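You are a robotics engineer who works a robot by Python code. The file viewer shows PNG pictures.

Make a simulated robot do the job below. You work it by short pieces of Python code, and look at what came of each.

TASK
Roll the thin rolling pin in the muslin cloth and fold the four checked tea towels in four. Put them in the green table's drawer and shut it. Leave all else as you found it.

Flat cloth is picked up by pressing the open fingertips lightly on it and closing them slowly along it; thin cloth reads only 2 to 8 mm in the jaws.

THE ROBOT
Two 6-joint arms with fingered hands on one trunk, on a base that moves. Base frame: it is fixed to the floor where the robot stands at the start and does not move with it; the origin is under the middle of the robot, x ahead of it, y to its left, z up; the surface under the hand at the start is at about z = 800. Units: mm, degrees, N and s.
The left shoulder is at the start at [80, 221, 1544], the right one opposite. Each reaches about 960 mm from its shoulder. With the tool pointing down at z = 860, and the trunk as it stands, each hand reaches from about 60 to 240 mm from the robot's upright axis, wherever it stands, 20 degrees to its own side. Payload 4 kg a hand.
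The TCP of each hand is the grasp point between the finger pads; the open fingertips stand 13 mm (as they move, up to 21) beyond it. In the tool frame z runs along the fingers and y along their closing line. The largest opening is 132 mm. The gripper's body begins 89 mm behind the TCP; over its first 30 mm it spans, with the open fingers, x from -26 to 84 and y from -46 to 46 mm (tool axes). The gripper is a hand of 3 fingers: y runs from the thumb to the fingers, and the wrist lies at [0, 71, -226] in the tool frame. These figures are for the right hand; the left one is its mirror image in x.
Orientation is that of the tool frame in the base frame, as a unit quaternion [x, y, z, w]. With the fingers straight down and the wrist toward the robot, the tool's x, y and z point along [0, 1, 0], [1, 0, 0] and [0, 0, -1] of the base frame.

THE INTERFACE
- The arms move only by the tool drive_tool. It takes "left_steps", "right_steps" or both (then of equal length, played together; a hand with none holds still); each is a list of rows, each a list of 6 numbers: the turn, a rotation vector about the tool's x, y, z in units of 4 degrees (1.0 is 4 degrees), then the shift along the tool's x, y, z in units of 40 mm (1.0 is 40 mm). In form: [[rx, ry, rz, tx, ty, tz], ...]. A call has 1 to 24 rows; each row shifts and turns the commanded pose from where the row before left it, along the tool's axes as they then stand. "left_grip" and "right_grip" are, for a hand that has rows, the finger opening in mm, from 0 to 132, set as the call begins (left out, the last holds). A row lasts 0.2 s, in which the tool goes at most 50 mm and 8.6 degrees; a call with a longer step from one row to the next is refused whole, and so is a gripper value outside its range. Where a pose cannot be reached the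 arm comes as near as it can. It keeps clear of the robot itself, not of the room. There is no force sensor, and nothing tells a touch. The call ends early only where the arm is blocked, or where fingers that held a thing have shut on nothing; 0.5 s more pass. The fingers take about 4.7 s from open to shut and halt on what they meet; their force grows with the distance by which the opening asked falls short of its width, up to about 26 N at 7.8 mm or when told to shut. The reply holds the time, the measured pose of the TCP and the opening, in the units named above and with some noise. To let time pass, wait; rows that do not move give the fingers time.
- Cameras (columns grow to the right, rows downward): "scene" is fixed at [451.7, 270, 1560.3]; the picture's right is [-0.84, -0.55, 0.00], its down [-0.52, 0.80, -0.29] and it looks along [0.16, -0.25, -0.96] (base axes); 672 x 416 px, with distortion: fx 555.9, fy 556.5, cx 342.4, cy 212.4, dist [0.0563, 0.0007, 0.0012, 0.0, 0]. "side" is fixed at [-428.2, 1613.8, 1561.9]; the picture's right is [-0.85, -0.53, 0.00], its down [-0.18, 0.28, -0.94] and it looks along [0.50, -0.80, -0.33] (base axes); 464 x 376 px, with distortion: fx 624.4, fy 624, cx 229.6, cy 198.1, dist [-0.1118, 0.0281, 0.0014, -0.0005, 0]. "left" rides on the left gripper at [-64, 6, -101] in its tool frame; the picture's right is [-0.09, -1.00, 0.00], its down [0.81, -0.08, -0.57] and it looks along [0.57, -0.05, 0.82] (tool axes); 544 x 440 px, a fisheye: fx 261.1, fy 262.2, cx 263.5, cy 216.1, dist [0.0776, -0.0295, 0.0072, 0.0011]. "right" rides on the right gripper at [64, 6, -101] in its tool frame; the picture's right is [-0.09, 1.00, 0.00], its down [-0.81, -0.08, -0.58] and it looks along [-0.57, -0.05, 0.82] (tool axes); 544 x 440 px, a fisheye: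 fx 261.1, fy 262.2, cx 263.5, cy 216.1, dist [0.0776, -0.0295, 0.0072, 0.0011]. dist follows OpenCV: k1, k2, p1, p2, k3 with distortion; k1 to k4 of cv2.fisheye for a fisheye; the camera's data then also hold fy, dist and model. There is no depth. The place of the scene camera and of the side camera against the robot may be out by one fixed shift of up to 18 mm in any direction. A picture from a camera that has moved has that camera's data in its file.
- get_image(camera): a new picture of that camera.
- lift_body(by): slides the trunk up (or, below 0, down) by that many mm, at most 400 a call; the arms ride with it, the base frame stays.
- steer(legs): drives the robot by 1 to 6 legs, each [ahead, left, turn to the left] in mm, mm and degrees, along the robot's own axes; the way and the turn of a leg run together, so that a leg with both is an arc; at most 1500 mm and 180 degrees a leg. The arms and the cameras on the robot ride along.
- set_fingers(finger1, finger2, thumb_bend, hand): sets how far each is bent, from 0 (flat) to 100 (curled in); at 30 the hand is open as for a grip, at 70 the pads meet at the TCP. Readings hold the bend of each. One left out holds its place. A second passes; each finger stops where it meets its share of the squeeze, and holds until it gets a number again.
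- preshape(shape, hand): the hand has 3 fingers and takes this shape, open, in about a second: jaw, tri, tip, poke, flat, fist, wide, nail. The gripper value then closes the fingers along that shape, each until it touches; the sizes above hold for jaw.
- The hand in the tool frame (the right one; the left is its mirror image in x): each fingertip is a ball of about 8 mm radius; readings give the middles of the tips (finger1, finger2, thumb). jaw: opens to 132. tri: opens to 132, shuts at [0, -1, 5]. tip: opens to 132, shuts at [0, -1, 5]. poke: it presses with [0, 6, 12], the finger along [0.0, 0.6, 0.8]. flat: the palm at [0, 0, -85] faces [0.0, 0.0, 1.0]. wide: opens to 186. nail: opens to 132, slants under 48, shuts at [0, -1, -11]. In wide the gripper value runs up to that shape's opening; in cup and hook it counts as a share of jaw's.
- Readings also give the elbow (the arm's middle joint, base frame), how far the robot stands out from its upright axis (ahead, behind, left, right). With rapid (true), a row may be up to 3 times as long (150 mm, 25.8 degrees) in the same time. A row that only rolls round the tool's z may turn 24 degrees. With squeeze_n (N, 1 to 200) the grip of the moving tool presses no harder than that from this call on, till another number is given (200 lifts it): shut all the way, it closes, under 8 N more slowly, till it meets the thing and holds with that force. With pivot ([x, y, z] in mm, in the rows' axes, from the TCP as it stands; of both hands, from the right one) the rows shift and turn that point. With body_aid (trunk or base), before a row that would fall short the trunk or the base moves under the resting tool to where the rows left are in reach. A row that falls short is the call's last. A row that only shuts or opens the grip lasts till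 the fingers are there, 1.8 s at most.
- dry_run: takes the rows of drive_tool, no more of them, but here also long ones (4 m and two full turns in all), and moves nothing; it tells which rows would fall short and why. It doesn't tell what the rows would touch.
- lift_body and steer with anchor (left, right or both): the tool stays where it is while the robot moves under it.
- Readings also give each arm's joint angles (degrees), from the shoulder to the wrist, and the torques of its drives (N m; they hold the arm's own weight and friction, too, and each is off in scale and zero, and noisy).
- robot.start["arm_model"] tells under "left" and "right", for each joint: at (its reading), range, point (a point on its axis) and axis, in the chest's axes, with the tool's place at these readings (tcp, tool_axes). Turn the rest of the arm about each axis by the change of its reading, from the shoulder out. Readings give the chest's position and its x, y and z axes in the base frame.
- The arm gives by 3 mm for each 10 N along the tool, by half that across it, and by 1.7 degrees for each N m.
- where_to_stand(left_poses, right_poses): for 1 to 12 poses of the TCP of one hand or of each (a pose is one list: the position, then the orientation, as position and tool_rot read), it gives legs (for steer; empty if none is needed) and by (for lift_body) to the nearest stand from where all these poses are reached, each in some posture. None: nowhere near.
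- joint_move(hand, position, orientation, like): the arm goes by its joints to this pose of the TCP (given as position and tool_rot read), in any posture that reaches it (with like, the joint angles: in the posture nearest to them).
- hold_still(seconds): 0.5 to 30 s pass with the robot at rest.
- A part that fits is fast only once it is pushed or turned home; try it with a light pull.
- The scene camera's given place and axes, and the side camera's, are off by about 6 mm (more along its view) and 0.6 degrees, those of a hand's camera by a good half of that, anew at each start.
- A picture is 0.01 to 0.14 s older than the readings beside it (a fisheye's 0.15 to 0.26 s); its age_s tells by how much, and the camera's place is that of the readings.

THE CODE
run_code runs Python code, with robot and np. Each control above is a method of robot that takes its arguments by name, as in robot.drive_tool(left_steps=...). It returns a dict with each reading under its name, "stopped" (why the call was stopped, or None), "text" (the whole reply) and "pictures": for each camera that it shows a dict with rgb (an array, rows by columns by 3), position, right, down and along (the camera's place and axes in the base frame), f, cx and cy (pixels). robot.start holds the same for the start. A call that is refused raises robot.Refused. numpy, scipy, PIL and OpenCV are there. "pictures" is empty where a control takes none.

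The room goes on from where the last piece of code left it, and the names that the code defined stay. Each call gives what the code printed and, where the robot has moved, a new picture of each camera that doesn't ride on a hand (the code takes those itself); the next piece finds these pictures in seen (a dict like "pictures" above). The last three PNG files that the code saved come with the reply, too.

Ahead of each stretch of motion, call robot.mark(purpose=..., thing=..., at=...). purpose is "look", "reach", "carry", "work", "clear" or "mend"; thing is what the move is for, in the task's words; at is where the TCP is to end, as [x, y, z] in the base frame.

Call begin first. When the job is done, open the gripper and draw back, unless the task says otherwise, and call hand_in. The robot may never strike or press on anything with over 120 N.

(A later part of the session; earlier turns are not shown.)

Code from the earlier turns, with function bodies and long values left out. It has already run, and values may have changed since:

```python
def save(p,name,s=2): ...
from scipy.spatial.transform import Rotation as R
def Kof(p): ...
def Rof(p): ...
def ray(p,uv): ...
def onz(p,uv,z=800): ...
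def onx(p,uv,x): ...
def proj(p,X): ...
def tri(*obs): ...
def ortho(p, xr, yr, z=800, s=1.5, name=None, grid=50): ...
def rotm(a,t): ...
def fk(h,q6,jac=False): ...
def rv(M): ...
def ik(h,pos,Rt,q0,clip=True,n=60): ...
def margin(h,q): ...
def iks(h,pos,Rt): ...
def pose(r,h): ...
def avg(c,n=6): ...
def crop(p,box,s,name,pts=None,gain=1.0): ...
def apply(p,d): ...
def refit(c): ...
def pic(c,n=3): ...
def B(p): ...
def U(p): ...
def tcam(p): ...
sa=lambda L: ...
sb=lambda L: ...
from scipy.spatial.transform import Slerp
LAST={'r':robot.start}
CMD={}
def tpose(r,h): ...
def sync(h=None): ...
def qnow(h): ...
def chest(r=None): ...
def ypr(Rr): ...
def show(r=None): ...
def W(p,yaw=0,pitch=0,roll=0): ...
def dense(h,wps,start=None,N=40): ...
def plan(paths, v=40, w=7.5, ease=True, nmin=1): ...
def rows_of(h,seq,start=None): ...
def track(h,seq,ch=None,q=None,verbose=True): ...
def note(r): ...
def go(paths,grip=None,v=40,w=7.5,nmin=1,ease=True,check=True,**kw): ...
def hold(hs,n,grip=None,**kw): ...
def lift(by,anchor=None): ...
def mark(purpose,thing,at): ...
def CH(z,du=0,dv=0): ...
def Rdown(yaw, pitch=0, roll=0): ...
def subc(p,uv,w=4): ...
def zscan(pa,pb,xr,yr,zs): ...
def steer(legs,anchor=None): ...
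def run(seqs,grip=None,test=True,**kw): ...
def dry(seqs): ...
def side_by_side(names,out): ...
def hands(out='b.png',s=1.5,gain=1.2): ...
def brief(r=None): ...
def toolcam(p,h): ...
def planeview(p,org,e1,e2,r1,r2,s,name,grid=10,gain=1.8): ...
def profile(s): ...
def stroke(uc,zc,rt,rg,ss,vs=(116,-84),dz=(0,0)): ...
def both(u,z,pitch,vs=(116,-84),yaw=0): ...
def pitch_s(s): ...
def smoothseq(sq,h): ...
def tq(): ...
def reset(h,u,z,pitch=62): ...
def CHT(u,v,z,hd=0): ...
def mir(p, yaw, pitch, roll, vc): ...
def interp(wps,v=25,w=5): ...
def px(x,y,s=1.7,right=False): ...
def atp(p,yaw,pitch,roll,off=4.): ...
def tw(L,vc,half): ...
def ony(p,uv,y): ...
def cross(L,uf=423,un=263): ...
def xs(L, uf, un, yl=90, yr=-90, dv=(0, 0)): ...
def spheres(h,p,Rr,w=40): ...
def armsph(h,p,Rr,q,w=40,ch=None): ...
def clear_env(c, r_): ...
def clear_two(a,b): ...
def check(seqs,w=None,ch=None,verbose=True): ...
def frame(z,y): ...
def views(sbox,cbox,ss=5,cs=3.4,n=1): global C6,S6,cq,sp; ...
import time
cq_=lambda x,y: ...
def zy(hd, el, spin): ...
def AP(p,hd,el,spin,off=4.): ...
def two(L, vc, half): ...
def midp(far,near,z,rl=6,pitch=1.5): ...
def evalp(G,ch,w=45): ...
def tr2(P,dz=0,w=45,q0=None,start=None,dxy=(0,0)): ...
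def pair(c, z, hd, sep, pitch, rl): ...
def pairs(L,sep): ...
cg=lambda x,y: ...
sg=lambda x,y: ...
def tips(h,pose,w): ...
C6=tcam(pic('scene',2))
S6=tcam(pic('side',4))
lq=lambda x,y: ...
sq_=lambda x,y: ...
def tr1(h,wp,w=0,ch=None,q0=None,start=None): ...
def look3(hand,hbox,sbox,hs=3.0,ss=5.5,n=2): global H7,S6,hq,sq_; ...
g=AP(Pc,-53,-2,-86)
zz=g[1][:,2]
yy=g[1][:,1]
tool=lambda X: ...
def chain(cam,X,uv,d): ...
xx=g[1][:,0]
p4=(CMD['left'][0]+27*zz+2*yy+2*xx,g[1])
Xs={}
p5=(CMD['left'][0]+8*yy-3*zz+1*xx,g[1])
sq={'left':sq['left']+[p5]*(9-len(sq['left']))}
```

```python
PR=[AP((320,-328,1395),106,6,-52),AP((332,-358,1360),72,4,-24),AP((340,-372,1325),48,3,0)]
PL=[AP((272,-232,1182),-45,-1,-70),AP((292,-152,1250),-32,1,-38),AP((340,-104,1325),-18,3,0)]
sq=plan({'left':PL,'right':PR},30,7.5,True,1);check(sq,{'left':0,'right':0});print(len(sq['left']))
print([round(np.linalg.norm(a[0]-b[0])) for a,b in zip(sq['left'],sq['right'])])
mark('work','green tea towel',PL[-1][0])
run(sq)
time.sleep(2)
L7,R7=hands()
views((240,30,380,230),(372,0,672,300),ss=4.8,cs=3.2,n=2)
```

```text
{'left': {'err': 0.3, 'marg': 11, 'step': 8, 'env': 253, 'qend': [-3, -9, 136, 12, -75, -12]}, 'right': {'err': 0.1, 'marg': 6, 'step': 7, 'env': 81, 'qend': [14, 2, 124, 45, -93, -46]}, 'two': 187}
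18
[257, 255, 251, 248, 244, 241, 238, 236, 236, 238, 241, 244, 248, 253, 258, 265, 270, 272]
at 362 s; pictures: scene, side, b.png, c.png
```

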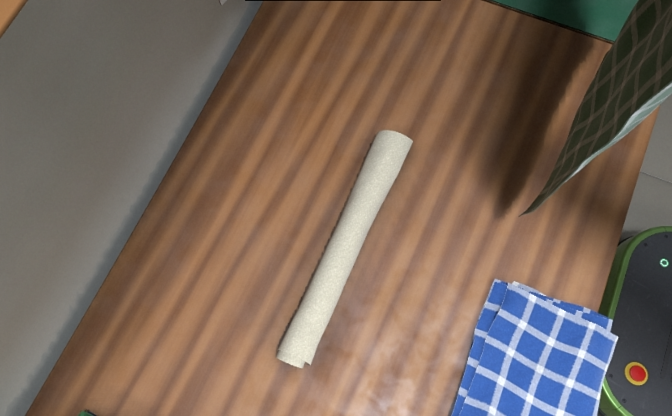

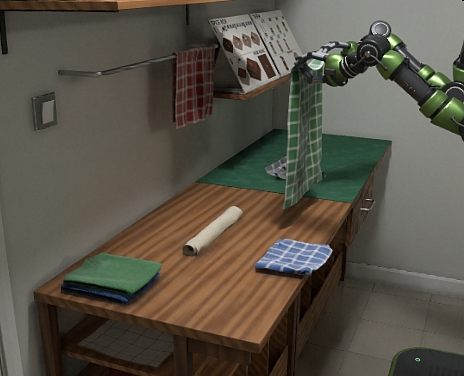

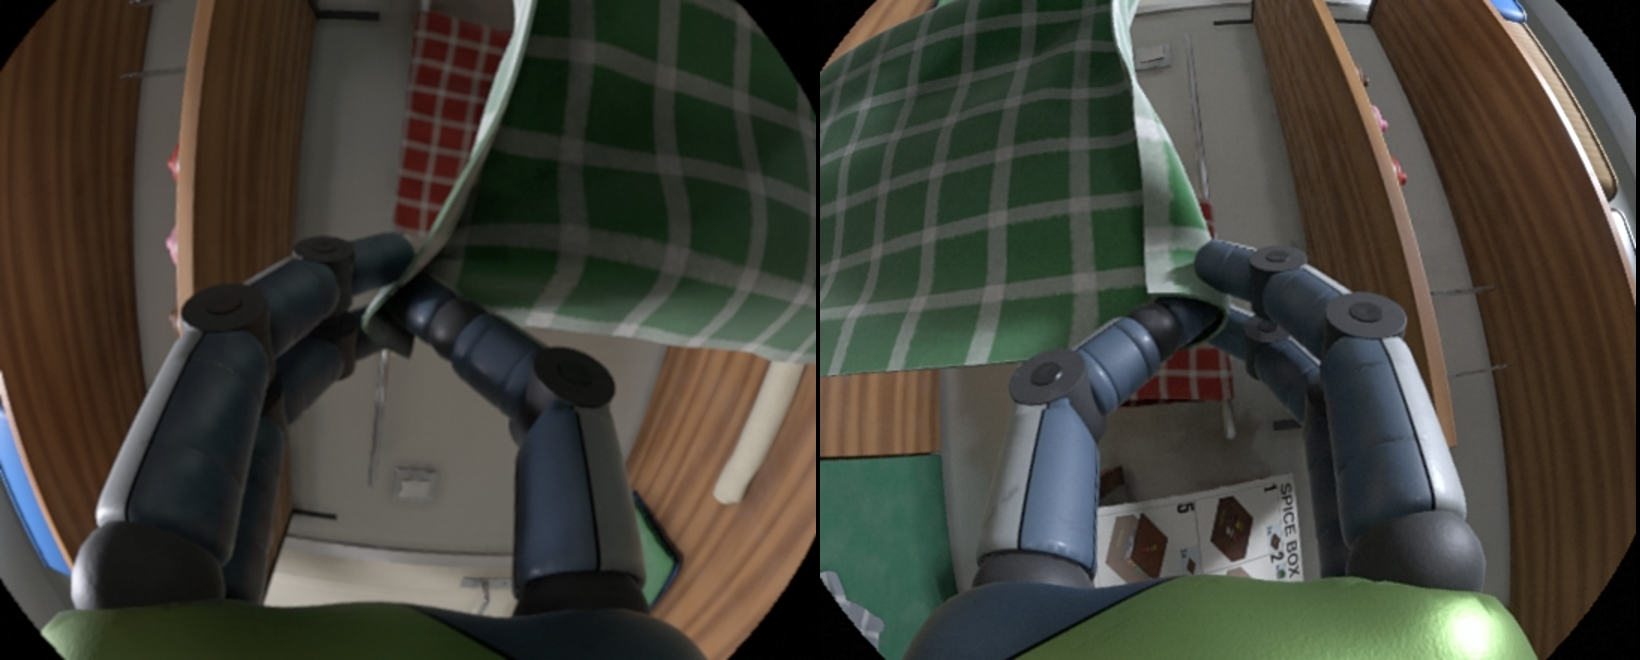

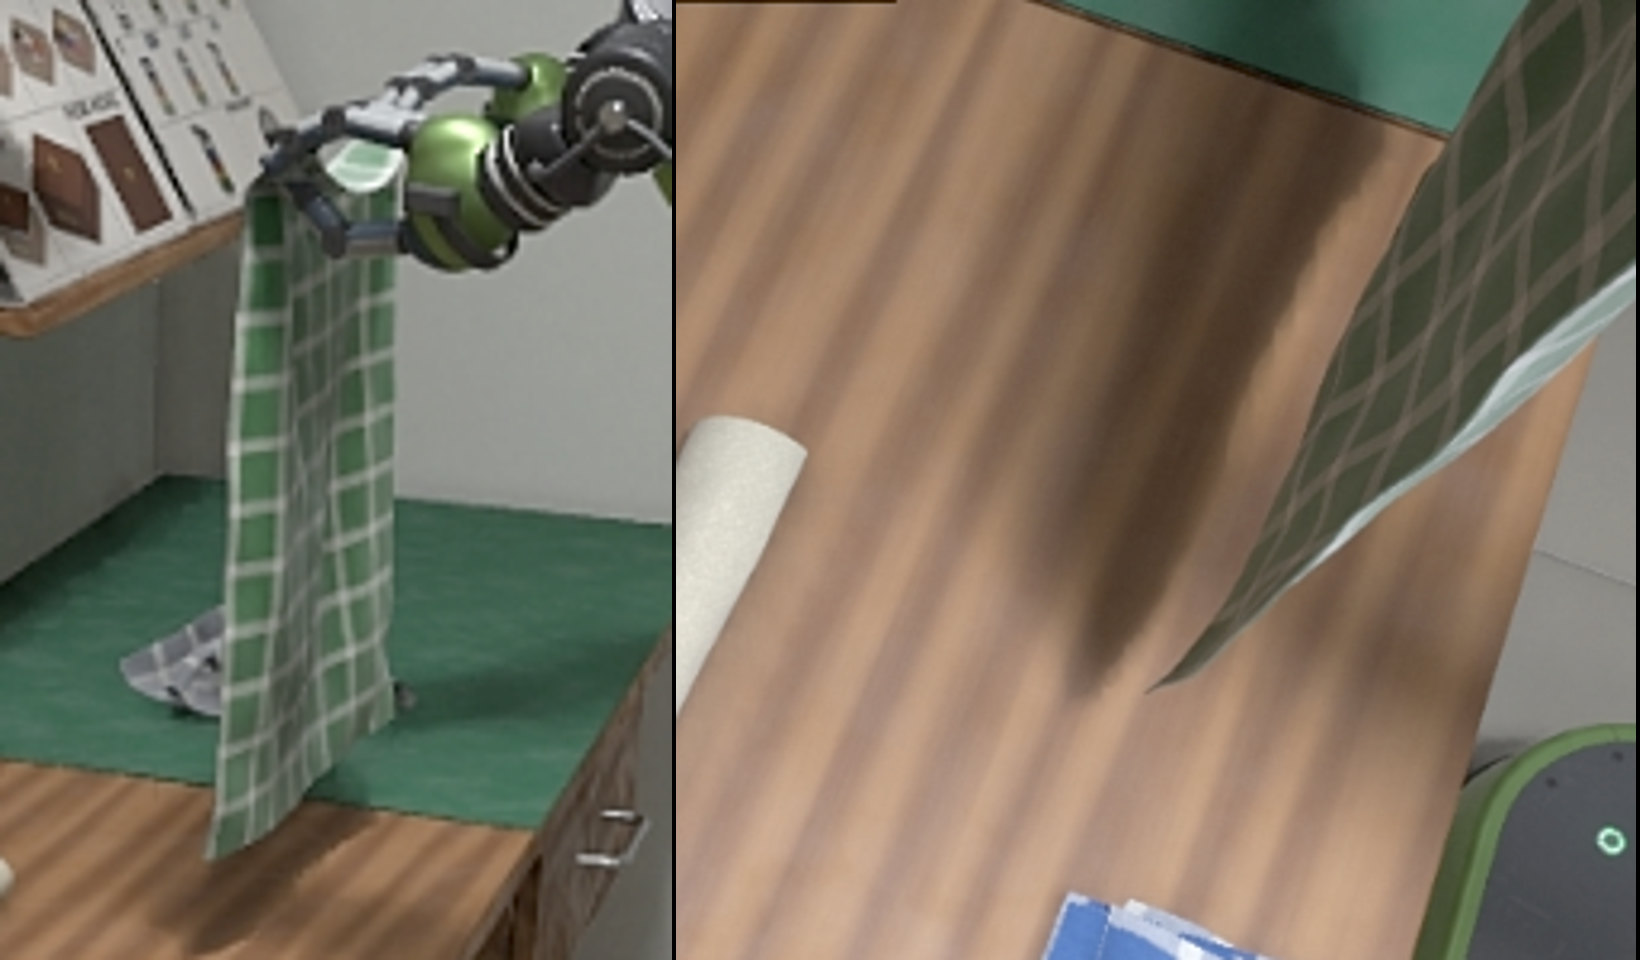

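```python
print(tri((S6,sp(207,858)),(C6,cq(1147,692))), ony(S6,sp(395,715),-400))
mark('carry','green tea towel',(180,-372,1205))
steer([[-160,0,0]])
lift(-125)
S6=tcam(pic('side',1));crop(S6,(280,80,420,280),5,'c.png',gain=1.4);show()
```

```text
(array([369.5, -95.1, 877.6]), [0.2, 0.2]) [[ 320.5 -400.   891.8]]
L pos [ 175.7 -103.6 1201.6] err [-1.3 -0.3  1. ] aerr [-0.  -0.1  0.1] w 0.0 q [ -3. -10. 137.  12. -75. -12.] tips [[-11.6, 1.5, 4.9], [12.3, 0.6, 5.2], [0.1, -7.1, 3.0]]
R pos [ 175.2 -375.7 1202.4] err [-1.6  0.1  1.5] aerr [-0.  -0.1 -0.1] w 0.0 q [ 15.   1. 126.  45. -94. -46.] tips [[12.4, 3.9, 5.0], [-12.4, 1.2, 5.6], [-0.2, -4.9, 3.6]]
t 366.9 chest [-390.  -238.3 1459.8] base [-348.0, -304.0, 9.7] stopped None
at 368 s; pictures: scene, side, c.png
```

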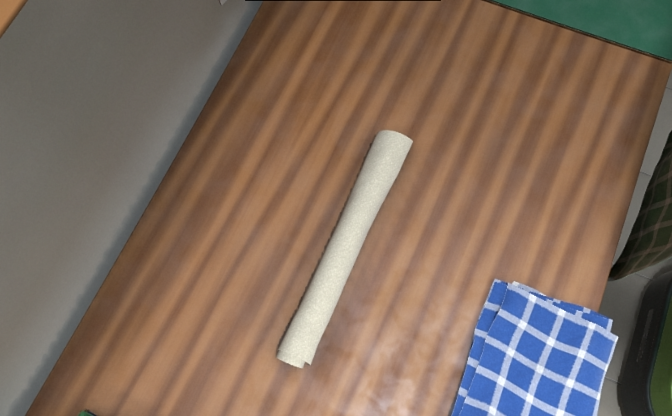

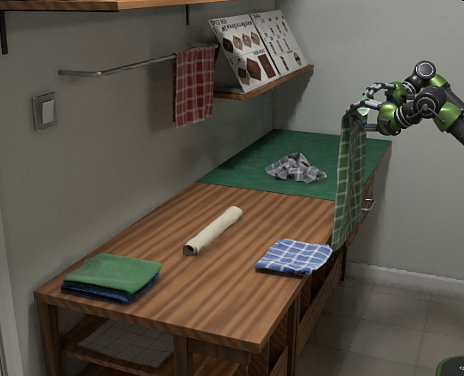

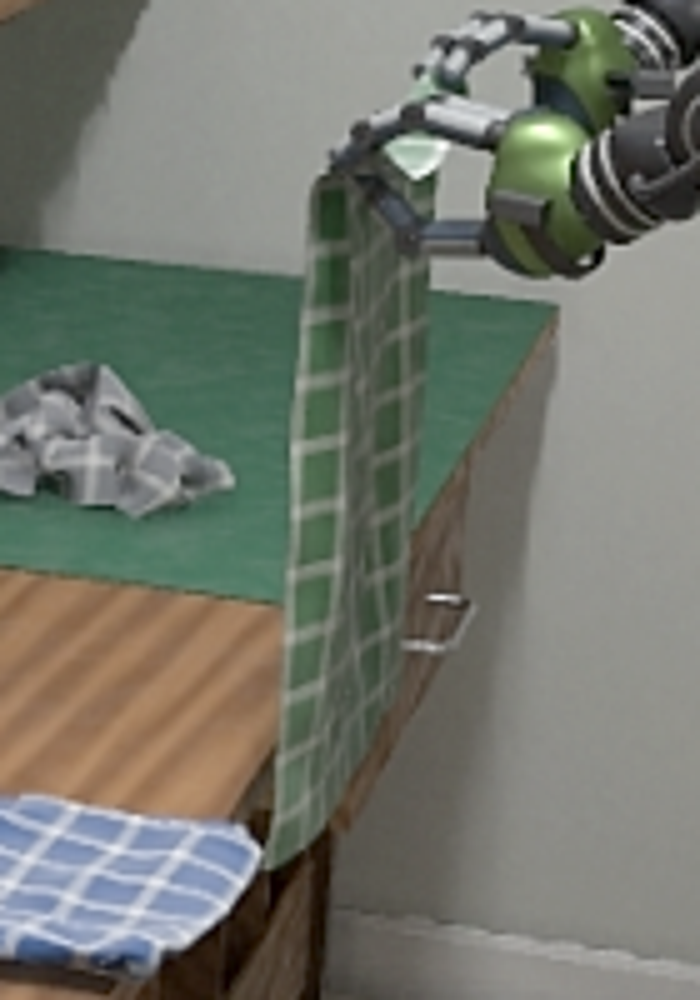

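```python
mark('work','green tea towel',(553,-374,1000))
steer([[85,0,0]])
def two2(L,vl,vr,dl=(0,0),dr=(0,0)):
    return {'left':[AP((u+dl[0],vl,z+dl[1]),hl,e,0) for u,z,hl,hr,e in L],'right':[AP((u+dr[0],vr,z+dr[1]),hr,e,0) for u,z,hl,hr,e in L]}
P=two2([(350,1178,-16,44,-2),(450,1098,-14,40,-8),(553,1000,-12,36,-13)],-103,-375)
sq=plan(P,32,7.5,True,1);check(sq,{'left':0,'right':0});print(len(sq['left']))
run(sq)
L7,R7=hands()
C6=tcam(pic('scene',2));ortho(C6,(180,620),(-480,20),803,2,'a.png')
S6=tcam(pic('side',3));crop(S6,(220,130,390,270),6,'c.png',gain=1.4)
```

```text
{'left': {'err': 0.0, 'marg': 13, 'step': 10, 'env': 153, 'qend': [-4, 34, 53, 6, -51, -10]}, 'right': {'err': 0.1, 'marg': 22, 'step': 11, 'env': 123, 'qend': [4, 44, 36, 28, -53, -51]}, 'two': 196}
13
at 374 s; pictures: scene, side, b.png, a.png, c.png
```

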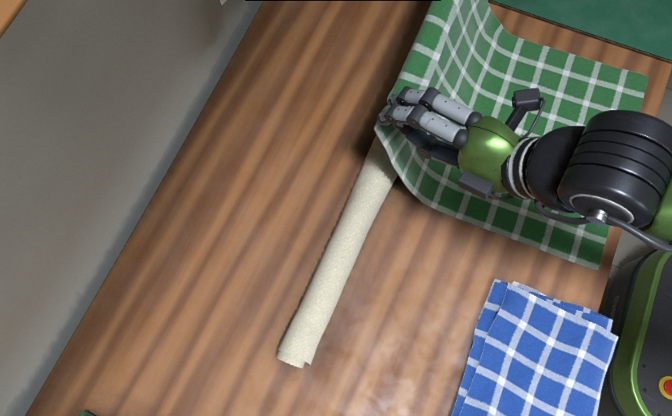

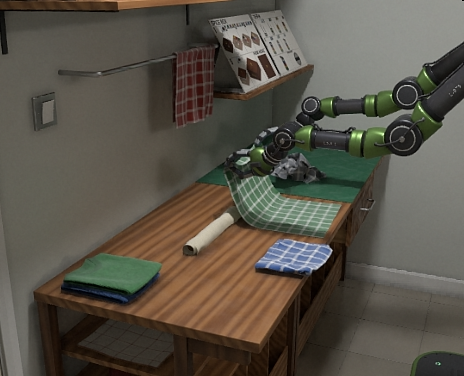

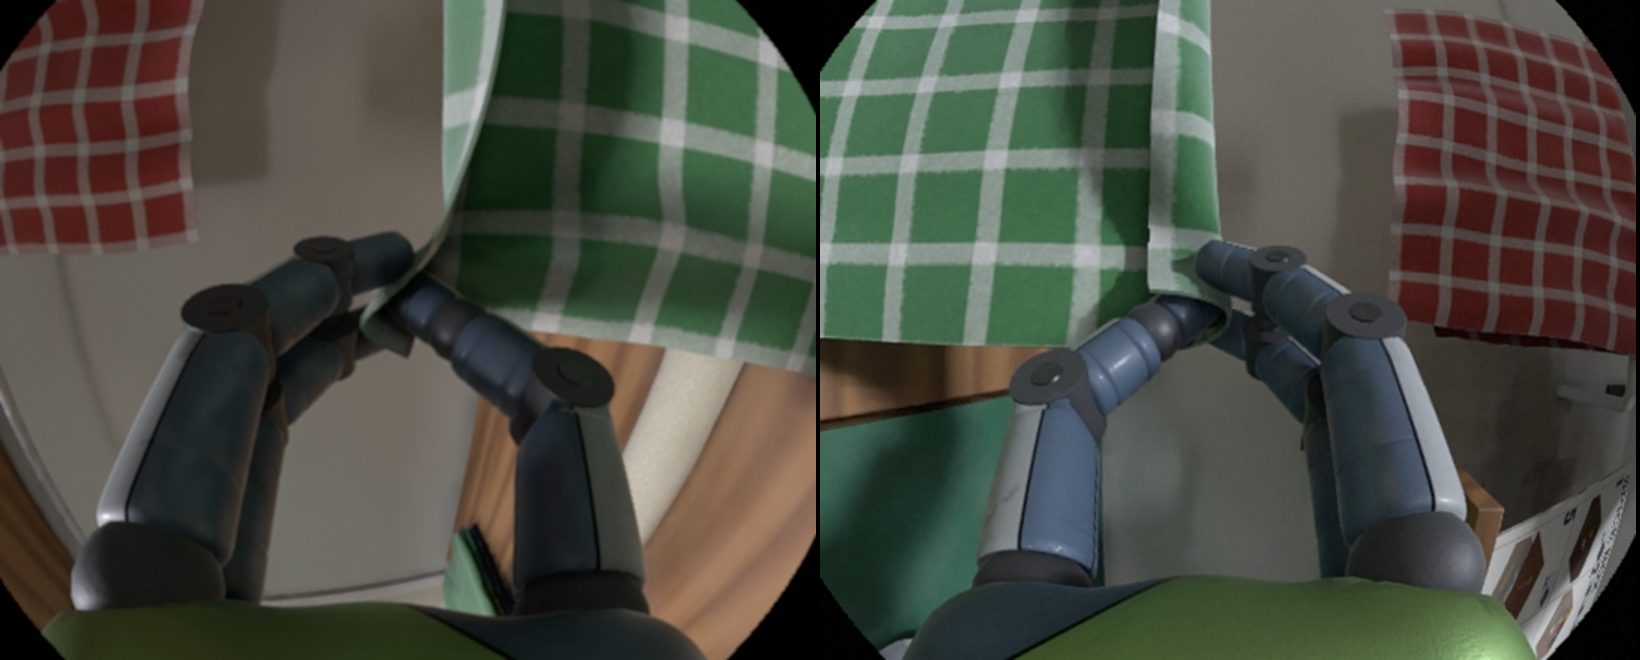

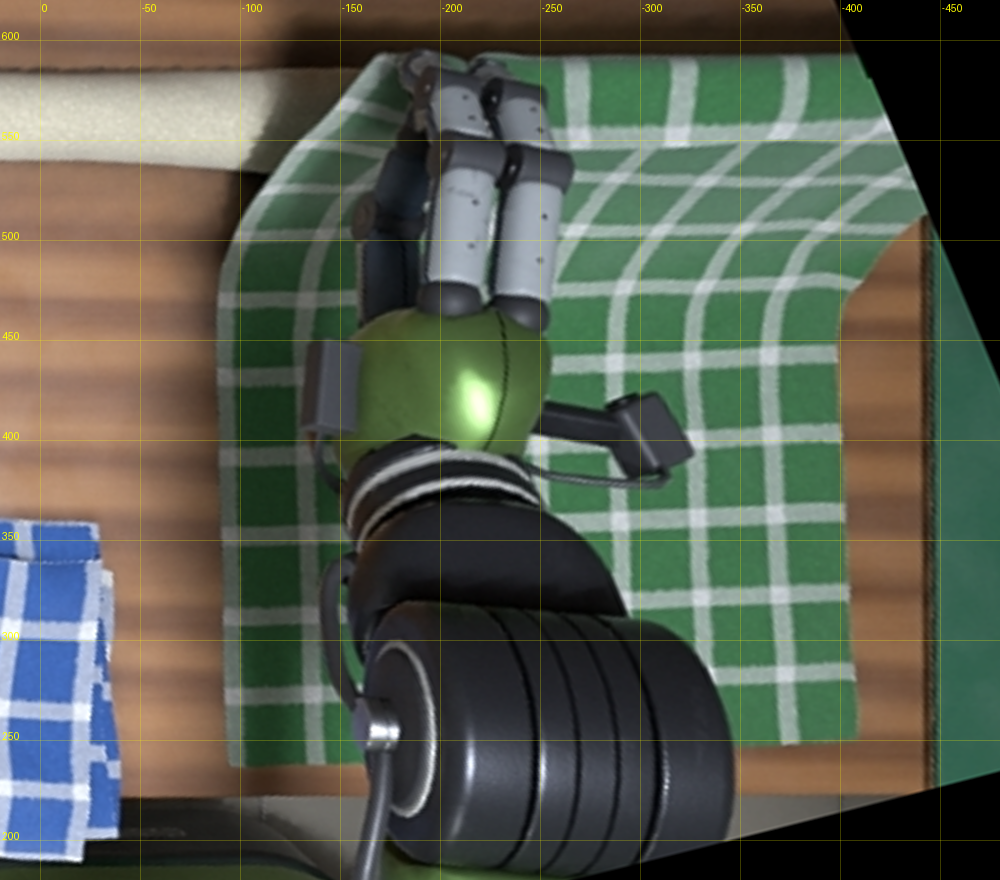

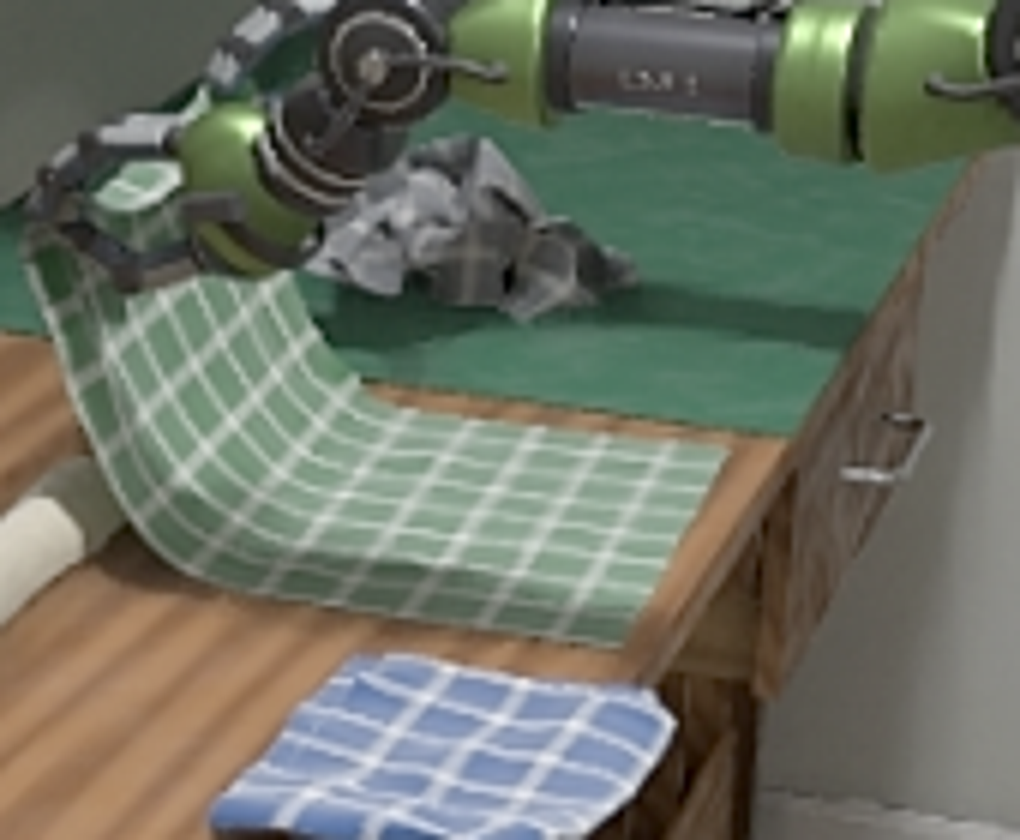

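```python
RET=[(510,980,-17),(472,966,-20),(404,950,-26),(355,919,-33),(313,877,-41),(286,844,-46),(268,825,-49)]
def retpath(dl,dr,vl,vr,hl,hr,zl=0,zr=0):
    n=len(RET);o={'left':[],'right':[]}
    for i,(u,z,e) in enumerate(RET):
        f=min(1,(i+1)/3);k=(z-825)/150
        o['left'].append(AP((u+dl*(.5+.5*i/(n-1)),CMD['left'][0][1]*(1-f)+vl*f,z+zl*k),hl,e,0))
        o['right'].append(AP((u+dr*(.5+.5*i/(n-1)),CMD['right'][0][1]*(1-f)+vr*f,z+zr*k),hr,e,0))
    return o
P=retpath(-12,7,-115,-388,-12,38,0,-7)
sq=plan(P,27,7.5,True,1);check(sq,{'left':0,'right':0});print(len(sq['left']))
mark('work','green tea towel',P['right'][-1][0])
run(sq);brief()
L7,R7=hands()
C6=tcam(pic('scene',2));ortho(C6,(180,620),(-480,20),805,2,'a.png')
```

```text
{'left': {'err': 0.2, 'marg': 27, 'step': 6, 'env': 10, 'qend': [-11, 3, 87, 0, -88, -1]}, 'right': {'err': 0.1, 'marg': 27, 'step': 7, 'env': 10, 'qend': [-1, 7, 81, 1, -88, -37]}, 'two': 171}
15
L cmd z 828.0 err [ 1.2 -0.3 -1.1] aerr [-0.1 -0.2  0.1] w 0.0 tipz [824.2 823.4 820.4] tq [9.98, 4.8, 0.01]
R cmd z 828.0 err [ 1.3  0.4 -0.7] aerr [ 0.   0.  -0.1] w 0.0 tipz [825.5 824.2 822.5] tq [12.3, 6.31, 0.33]
at 378 s; pictures: scene, side, b.png, a.png
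```

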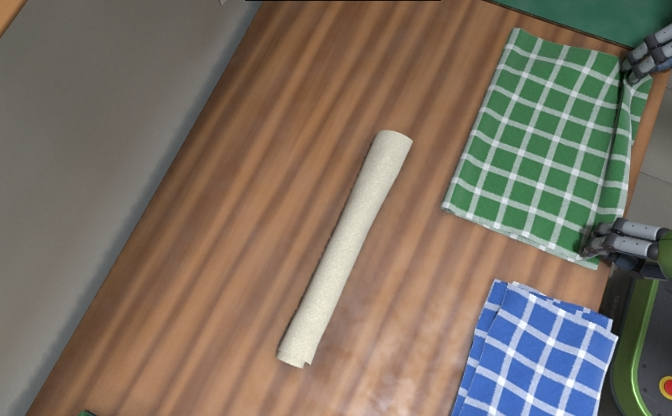

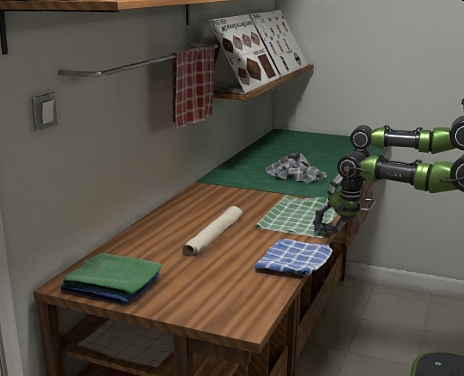

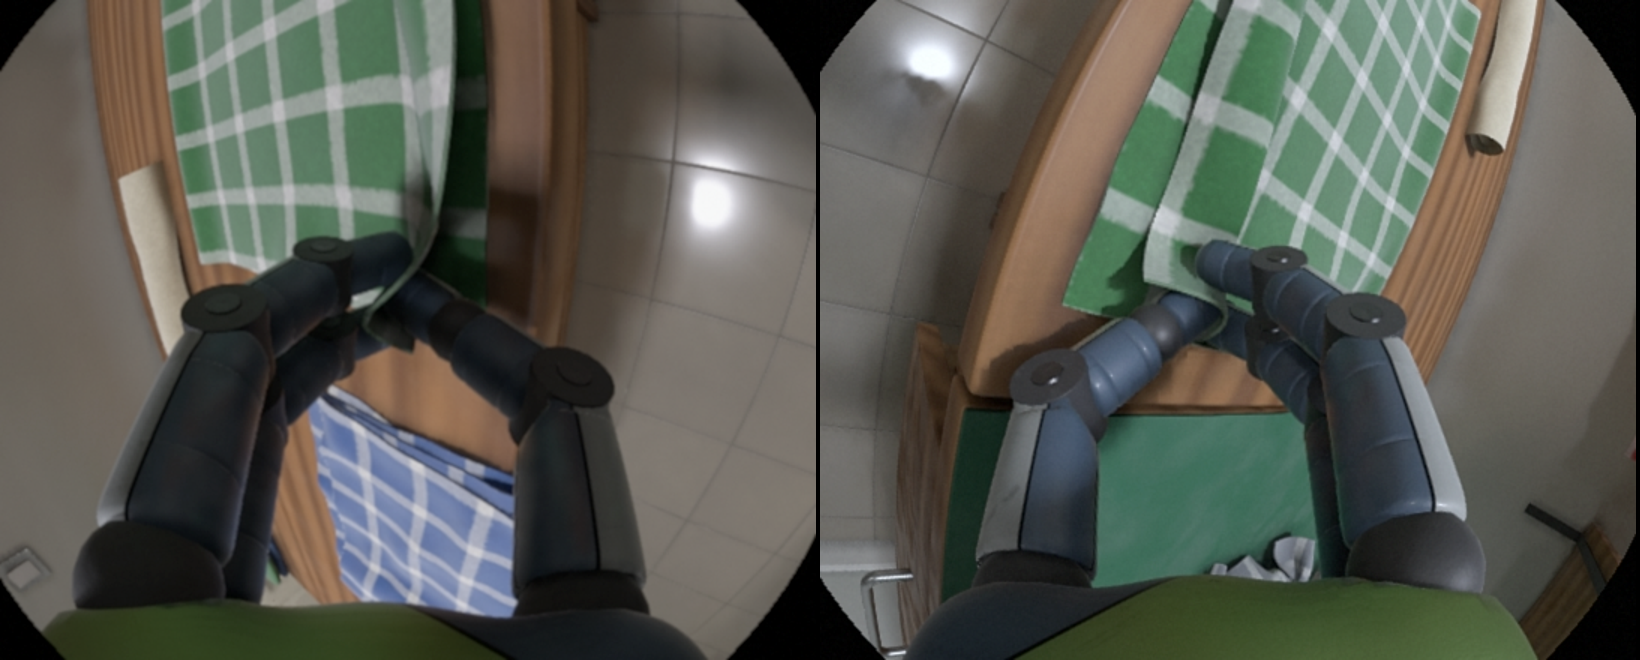

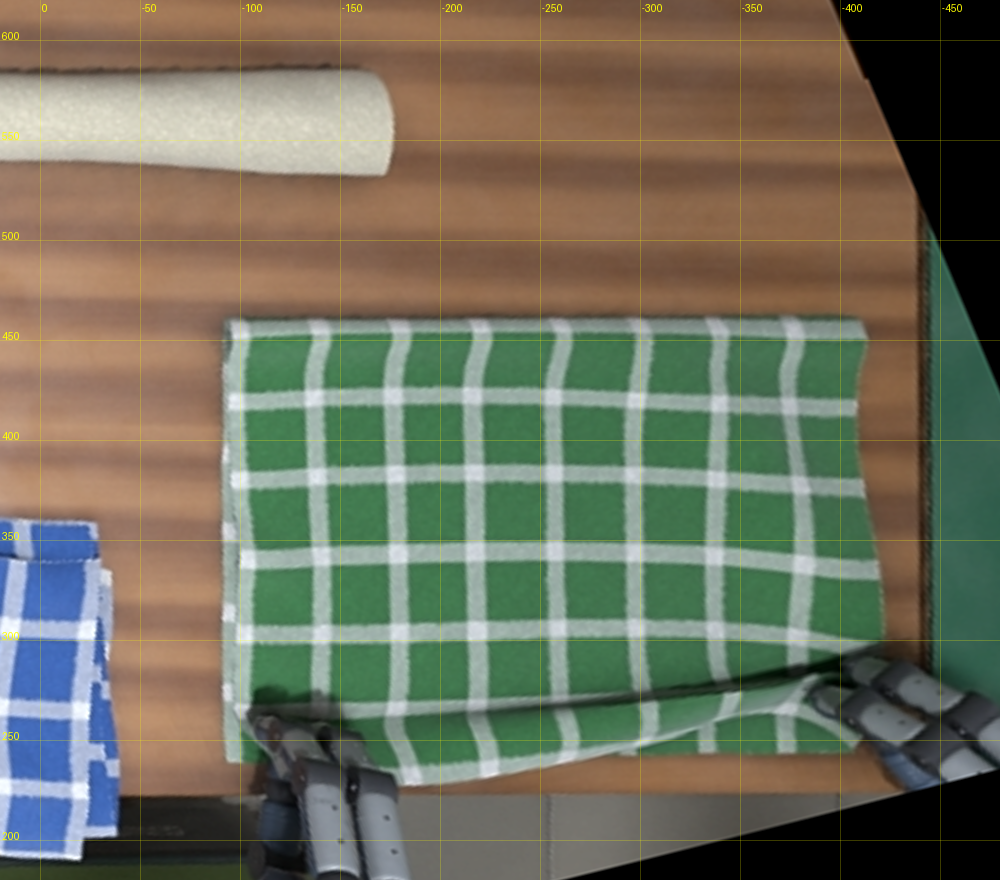

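```python
def release(hd,w=22,back=55,up=(5,8,55)):
    P={};S={}
    for h in('left','right'):
        d=np.array([-np.cos(np.radians(hd[h])),-np.sin(np.radians(hd[h])),0]);p,Rr=CMD[h]
        S[h]=[(p+[0,0,up[0]*k/3],Rr) for k in(1,2,3)]
        P[h]=[(p+d*25+[0,0,up[1]],Rr),(p+d*back+[0,0,up[1]+14],Rr),(p+d*(back+20)+[0,0,up[2]],Rr)]
    sq=plan(P,18,7.5,True,1);sq={h:S[h]+[(p_+[0,0,up[0]*max(0,1-i/2)],R_) for i,(p_,R_) in enumerate(sq[h])] for h in sq}
    check(sq,{'left':w,'right':w});run(sq,{'left':w,'right':w})
mark('clear','green tea towel',CMD['right'][0]+[-65,-30,55])
release({'left':-8,'right':22})
C6=tcam(pic('scene',2));ortho(C6,(180,620),(-480,20),805,2,'a.png')
S6=tcam(pic('side',3));crop(S6,(220,130,390,270),6,'c.png',gain=1.4)
```

```text
{'left': {'err': 0.2, 'marg': 17, 'step': 4, 'env': 4, 'qend': [-12, -9, 108, 0, -98, 0]}, 'right': {'err': 0.2, 'marg': 17, 'step': 4, 'env': 4, 'qend': [3, -4, 103, 1, -98, -41]}, 'two': 171}
at 380 s; pictures: scene, side, a.png, c.png
```

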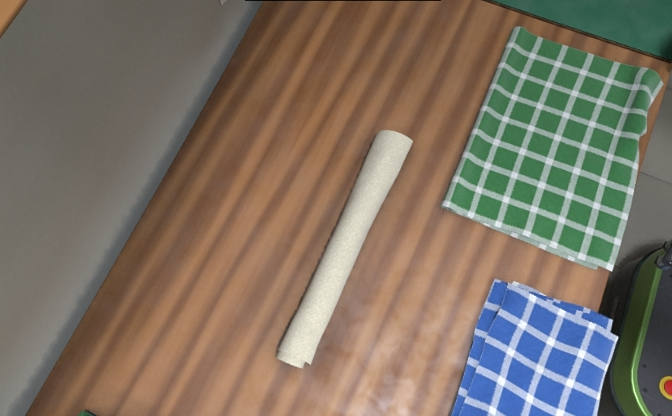

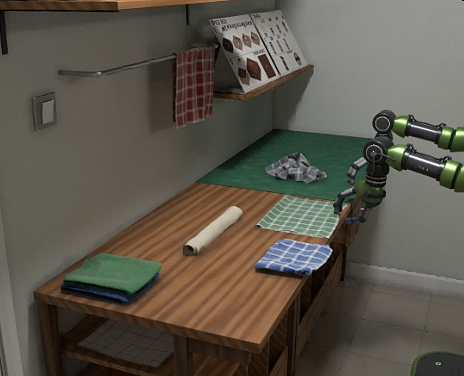

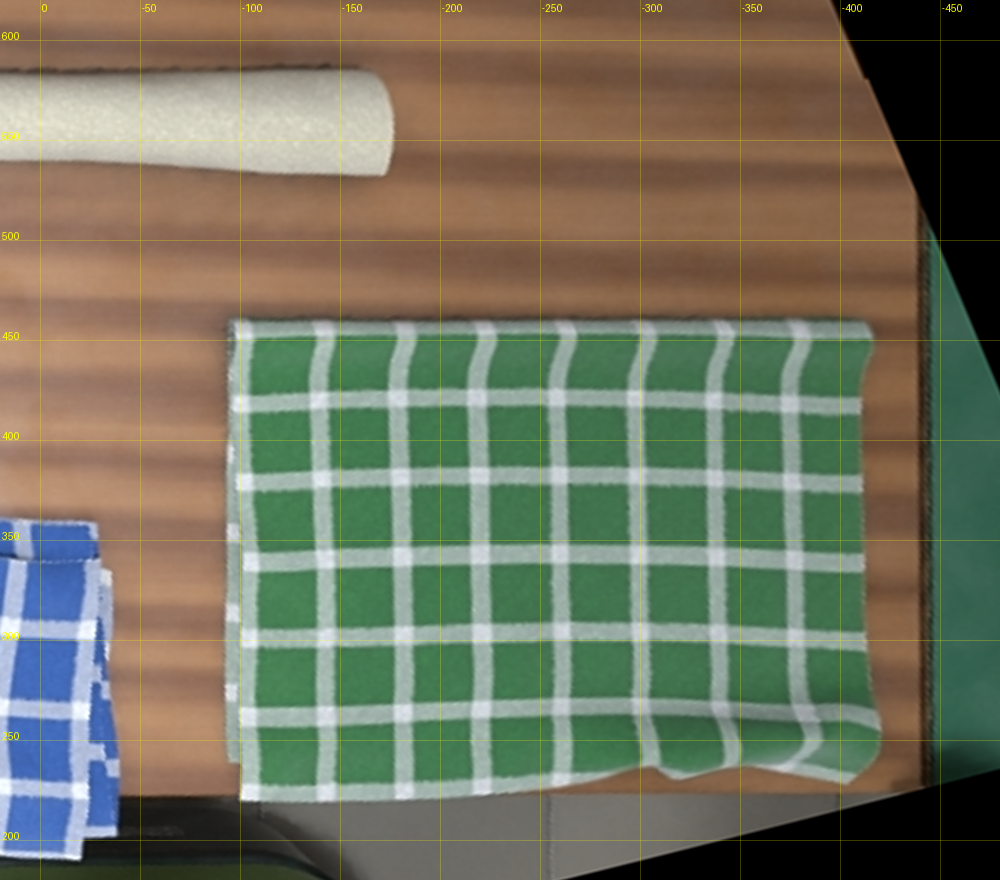

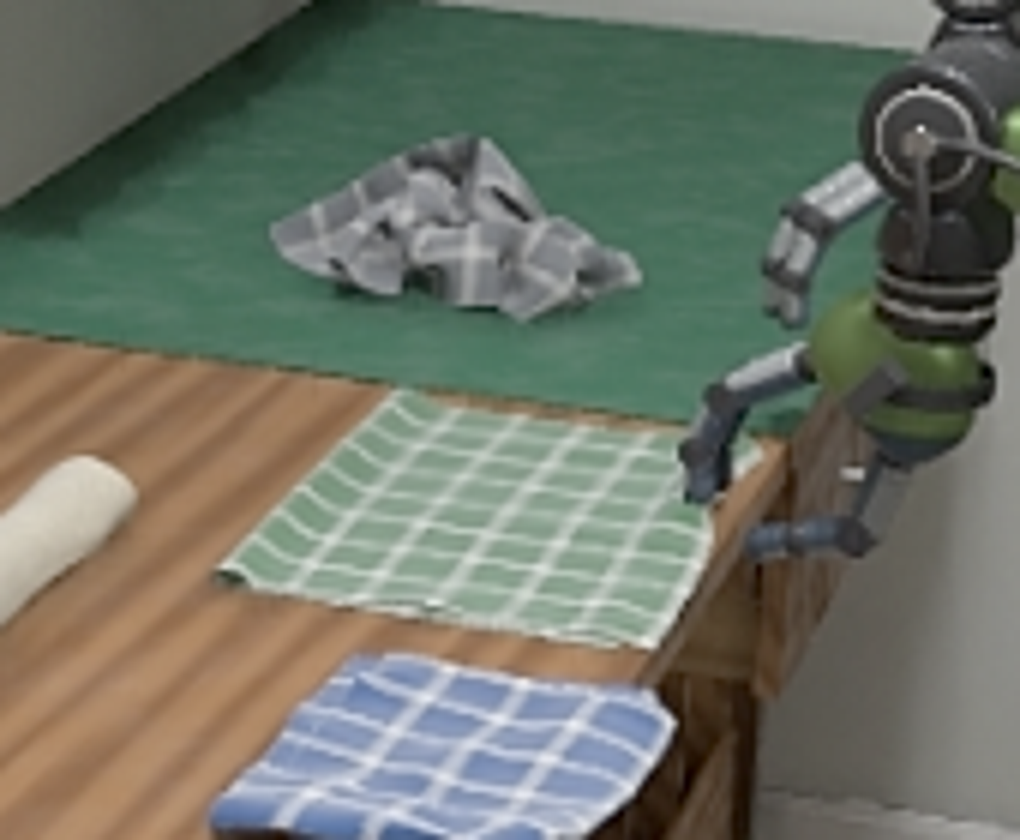

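```python
for q_ in [(640,282),(590,297),(520,321),(460,305),(400,295),(335,283),(275,245)]:print(onz(S6,(220+q_[0]/6-.5,130+q_[1]/6-.5),805).round())
far,near=(433,-253),(268,-254.5)
mark('reach','green tea towel',(*near,813))
cp0,_=chest();steer([[-68-cp0[0],-253-cp0[1],0]])
def midapproach(far,near):
    G=midp(far,near,813,rl=5.5);Gh=midp(far,near,838,pitch=6)
    P={'left':[W((far[0]+12,far[1]+98,882),-38,36,0),W((far[0]+10,far[1]+28,866),-70,20,-4),Gh['left']],
       'right':[W((near[0]+103,near[1]-109,880),-20,36,0),W((near[0]+18,near[1]-49,865),-66,16,4),Gh['right']]}
    return G,plan(P,36,8,True,1)
G,sq=midapproach(far,near);o=check(sq,{'left':45,'right':45});print(dry(sq));show()
```

```text
[[ 372. -700.  805.]]
[[ 395. -655.  805.]]
[[ 424. -587.  805.]]
[[ 469. -604.  805.]]
[[ 512. -609.  805.]]
[[ 560. -617.  805.]]
[[ 624. -683.  805.]]
{'left': {'err': 0.3, 'marg': 5, 'step': 5, 'env': 21, 'qend': [-31, 24, 62, -27, -107, -64]}, 'right': {'err': 0.2, 'marg': 12, 'step': 12, 'env': 21, 'qend': [-36, -13, 107, 26, -70, 119]}, 'two': 5}
[]
L pos [ 417.2 -119.6  882.7] err [0. 0. 0.] aerr [0. 0. 0.] w 22.8 q [-12.  -9. 108.   0. -98.   0.] tips [[-12.0, 20.3, 6.4], [11.7, 19.6, 5.3], [-0.6, -19.8, 3.5]]
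R pos [ 441.2 -433.   882.7] err [0. 0. 0.] aerr [0. 0. 0.] w 23.5 q [  3.  -4. 103.   1. -98. -40.] tips [[11.9, 19.1, 6.0], [-12.7, 19.1, 5.3], [0.1, -20.8, 4.1]]
t 383.2 chest [ -68.5 -252.9 1459.8] base [-26.5, -257.7, 9.4] stopped None
at 383 s; pictures: scene, side
```

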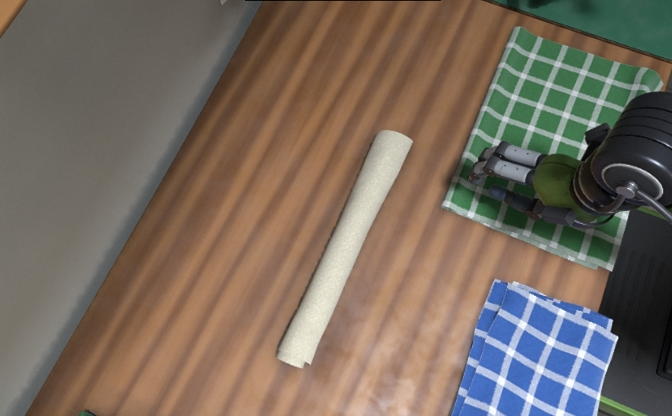

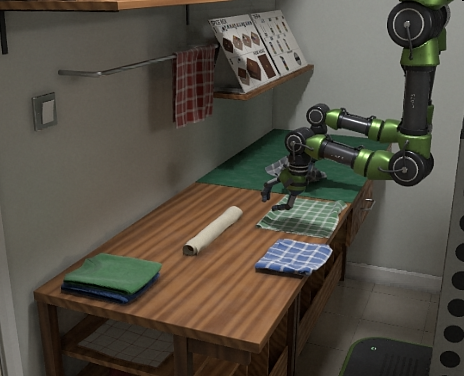

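```python
def midapproach(far,near):
    G=midp(far,near,813,rl=5.5);Gh=midp(far,near,836,pitch=3,rl=6)
    P={'left':[W((far[0]+12,far[1]+105,882),-38,36,0),W((far[0]+12,far[1]+36,866),-70,18,-4),Gh['left']],
       'right':[W((near[0]+95,near[1]-115,880),-22,36,0),W((near[0]+8,near[1]-52,865),-70,12,5),Gh['right']]}
    a=plan(P,36,8,True,1)
    b={h:[(Gh[h][0]+(G[h][0]-Gh[h][0])*t,Slerp([0,1],R.from_matrix([Gh[h][1],G[h][1]]))(t).as_matrix()) for t in(.45,.8,1)] for h in G}
    return G,{h:a[h]+b[h] for h in G}
G,sq=midapproach(far,near);o=check(sq,{'left':45,'right':45})
assert o['two']>=8 and o['left']['err']<1
run(sq,{'left':45,'right':45});brief()
mark('work','green tea towel',G['right'][0])
hold(['left','right'],9,{'left':0,'right':0});brief()
L7,R7=hands()
```

```text
{'left': {'err': 0.3, 'marg': 4, 'step': 6, 'env': -2, 'qend': [-32, 27, 52, -30, -104, -60]}, 'right': {'err': 0.2, 'marg': 12, 'step': 12, 'env': -2, 'qend': [-33, -14, 102, 32, -65, 112]}, 'two': 10}
L cmd z 813.0 err [ 0.3 -1.2  2.5] aerr [0.2 0.  0.1] w 44.9 tipz [811.9 810.2 811. ] tq [13.39, 2.16, 0.18]
R cmd z 813.0 err [0.3 0.2 3. ] aerr [-0.  -0.1 -0.1] w 45.7 tipz [813.  810.2 811. ] tq [2.15, 4.16, 0.47]
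L cmd z 813.0 err [ 0.4 -1.7  2.7] aerr [ 0.1  0.2 -0. ] w 1.9 tipz [812.1 812.  813.2] tq [12.82, 2.91, 0.37]
R cmd z 813.0 err [ 1.1 -0.5  1.9] aerr [-0.1 -0.3 -0.2] w 1.5 tipz [811.  812.3 814.9] tq [2.59, 4.56, 0.11]
at 393 s; pictures: scene, side, b.png
```

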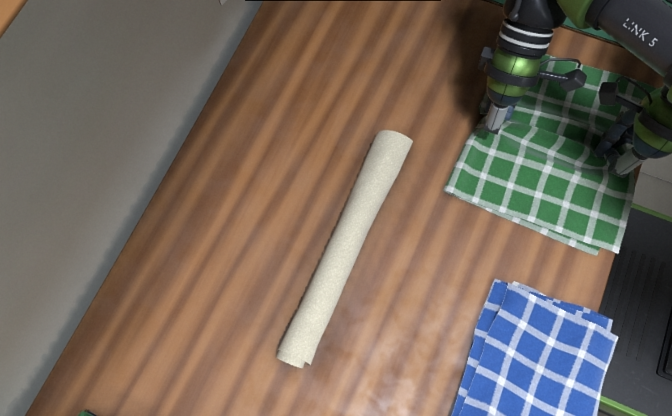

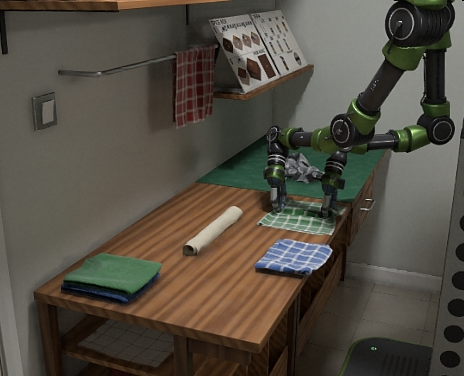

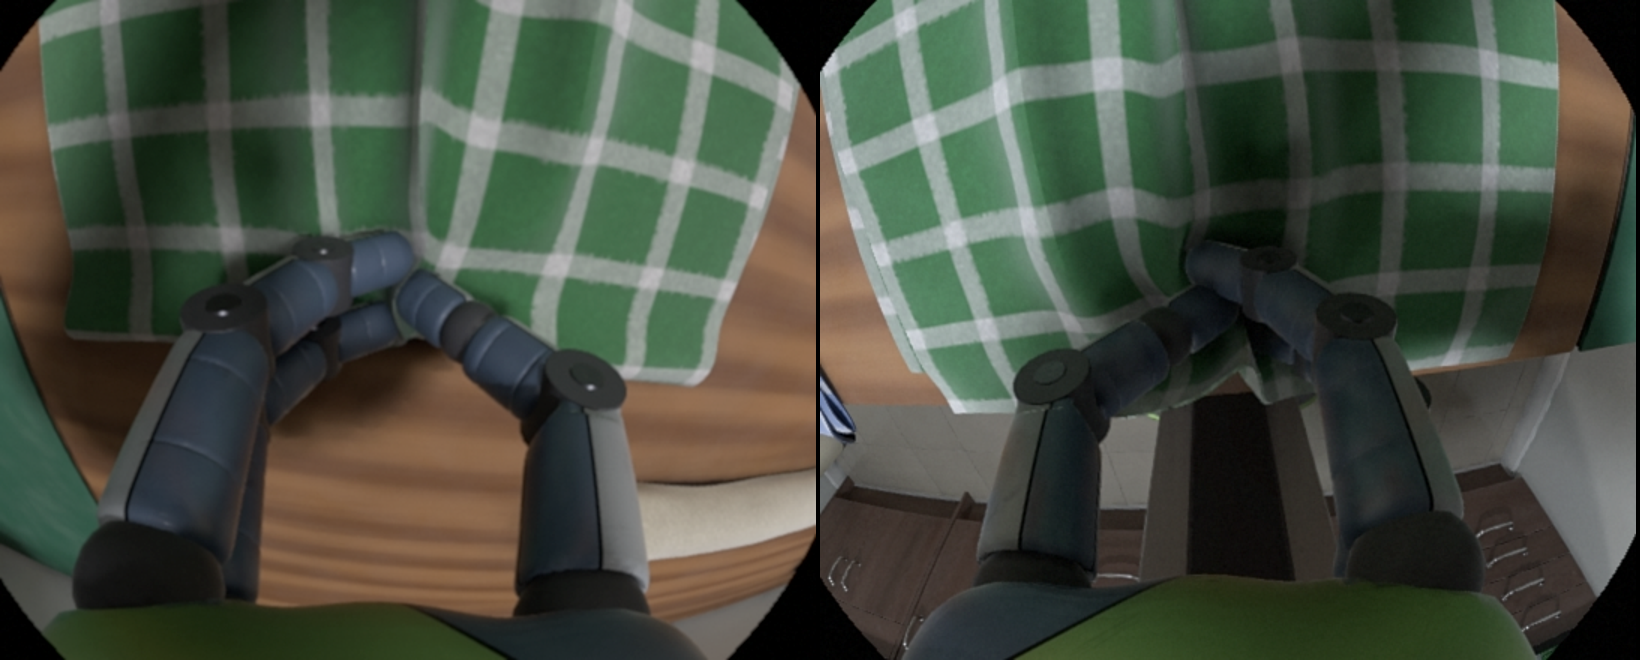

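```python
show()
crop(L7,(170,90,370,290),4,'l.png',gain=2.0);crop(R7,(170,90,370,290),4,'r.png',gain=2.4);side_by_side(['l.png','r.png'],'b.png')
C6=tcam(pic('scene',3));crop(C6,(440,50,672,270),5,'c.png',gain=1.4)
```

```text
L pos [ 433.4 -254.7  815.7] err [ 0.4 -1.7  2.7] aerr [ 0.1  0.2 -0. ] w 1.9 q [ -33.   26.   54.  -30. -105.  -60.] tips [[-12.0, 1.7, 4.8], [12.0, 4.1, 2.6], [0.0, -9.0, 2.3]]
R pos [ 269.1 -255.   814.9] err [ 1.1 -0.5  1.9] aerr [-0.1 -0.3 -0.2] w 1.5 q [-33. -15. 103.  32. -65. 113.] tips [[12.5, 1.5, 5.2], [-11.9, 15.4, 1.8], [0.0, 0.1, 0.0]]
t 392.6 chest [ -68.6 -253.9 1459.8] base [-26.5, -257.7, 9.4] stopped None
at 393 s; pictures: b.png, c.png
```

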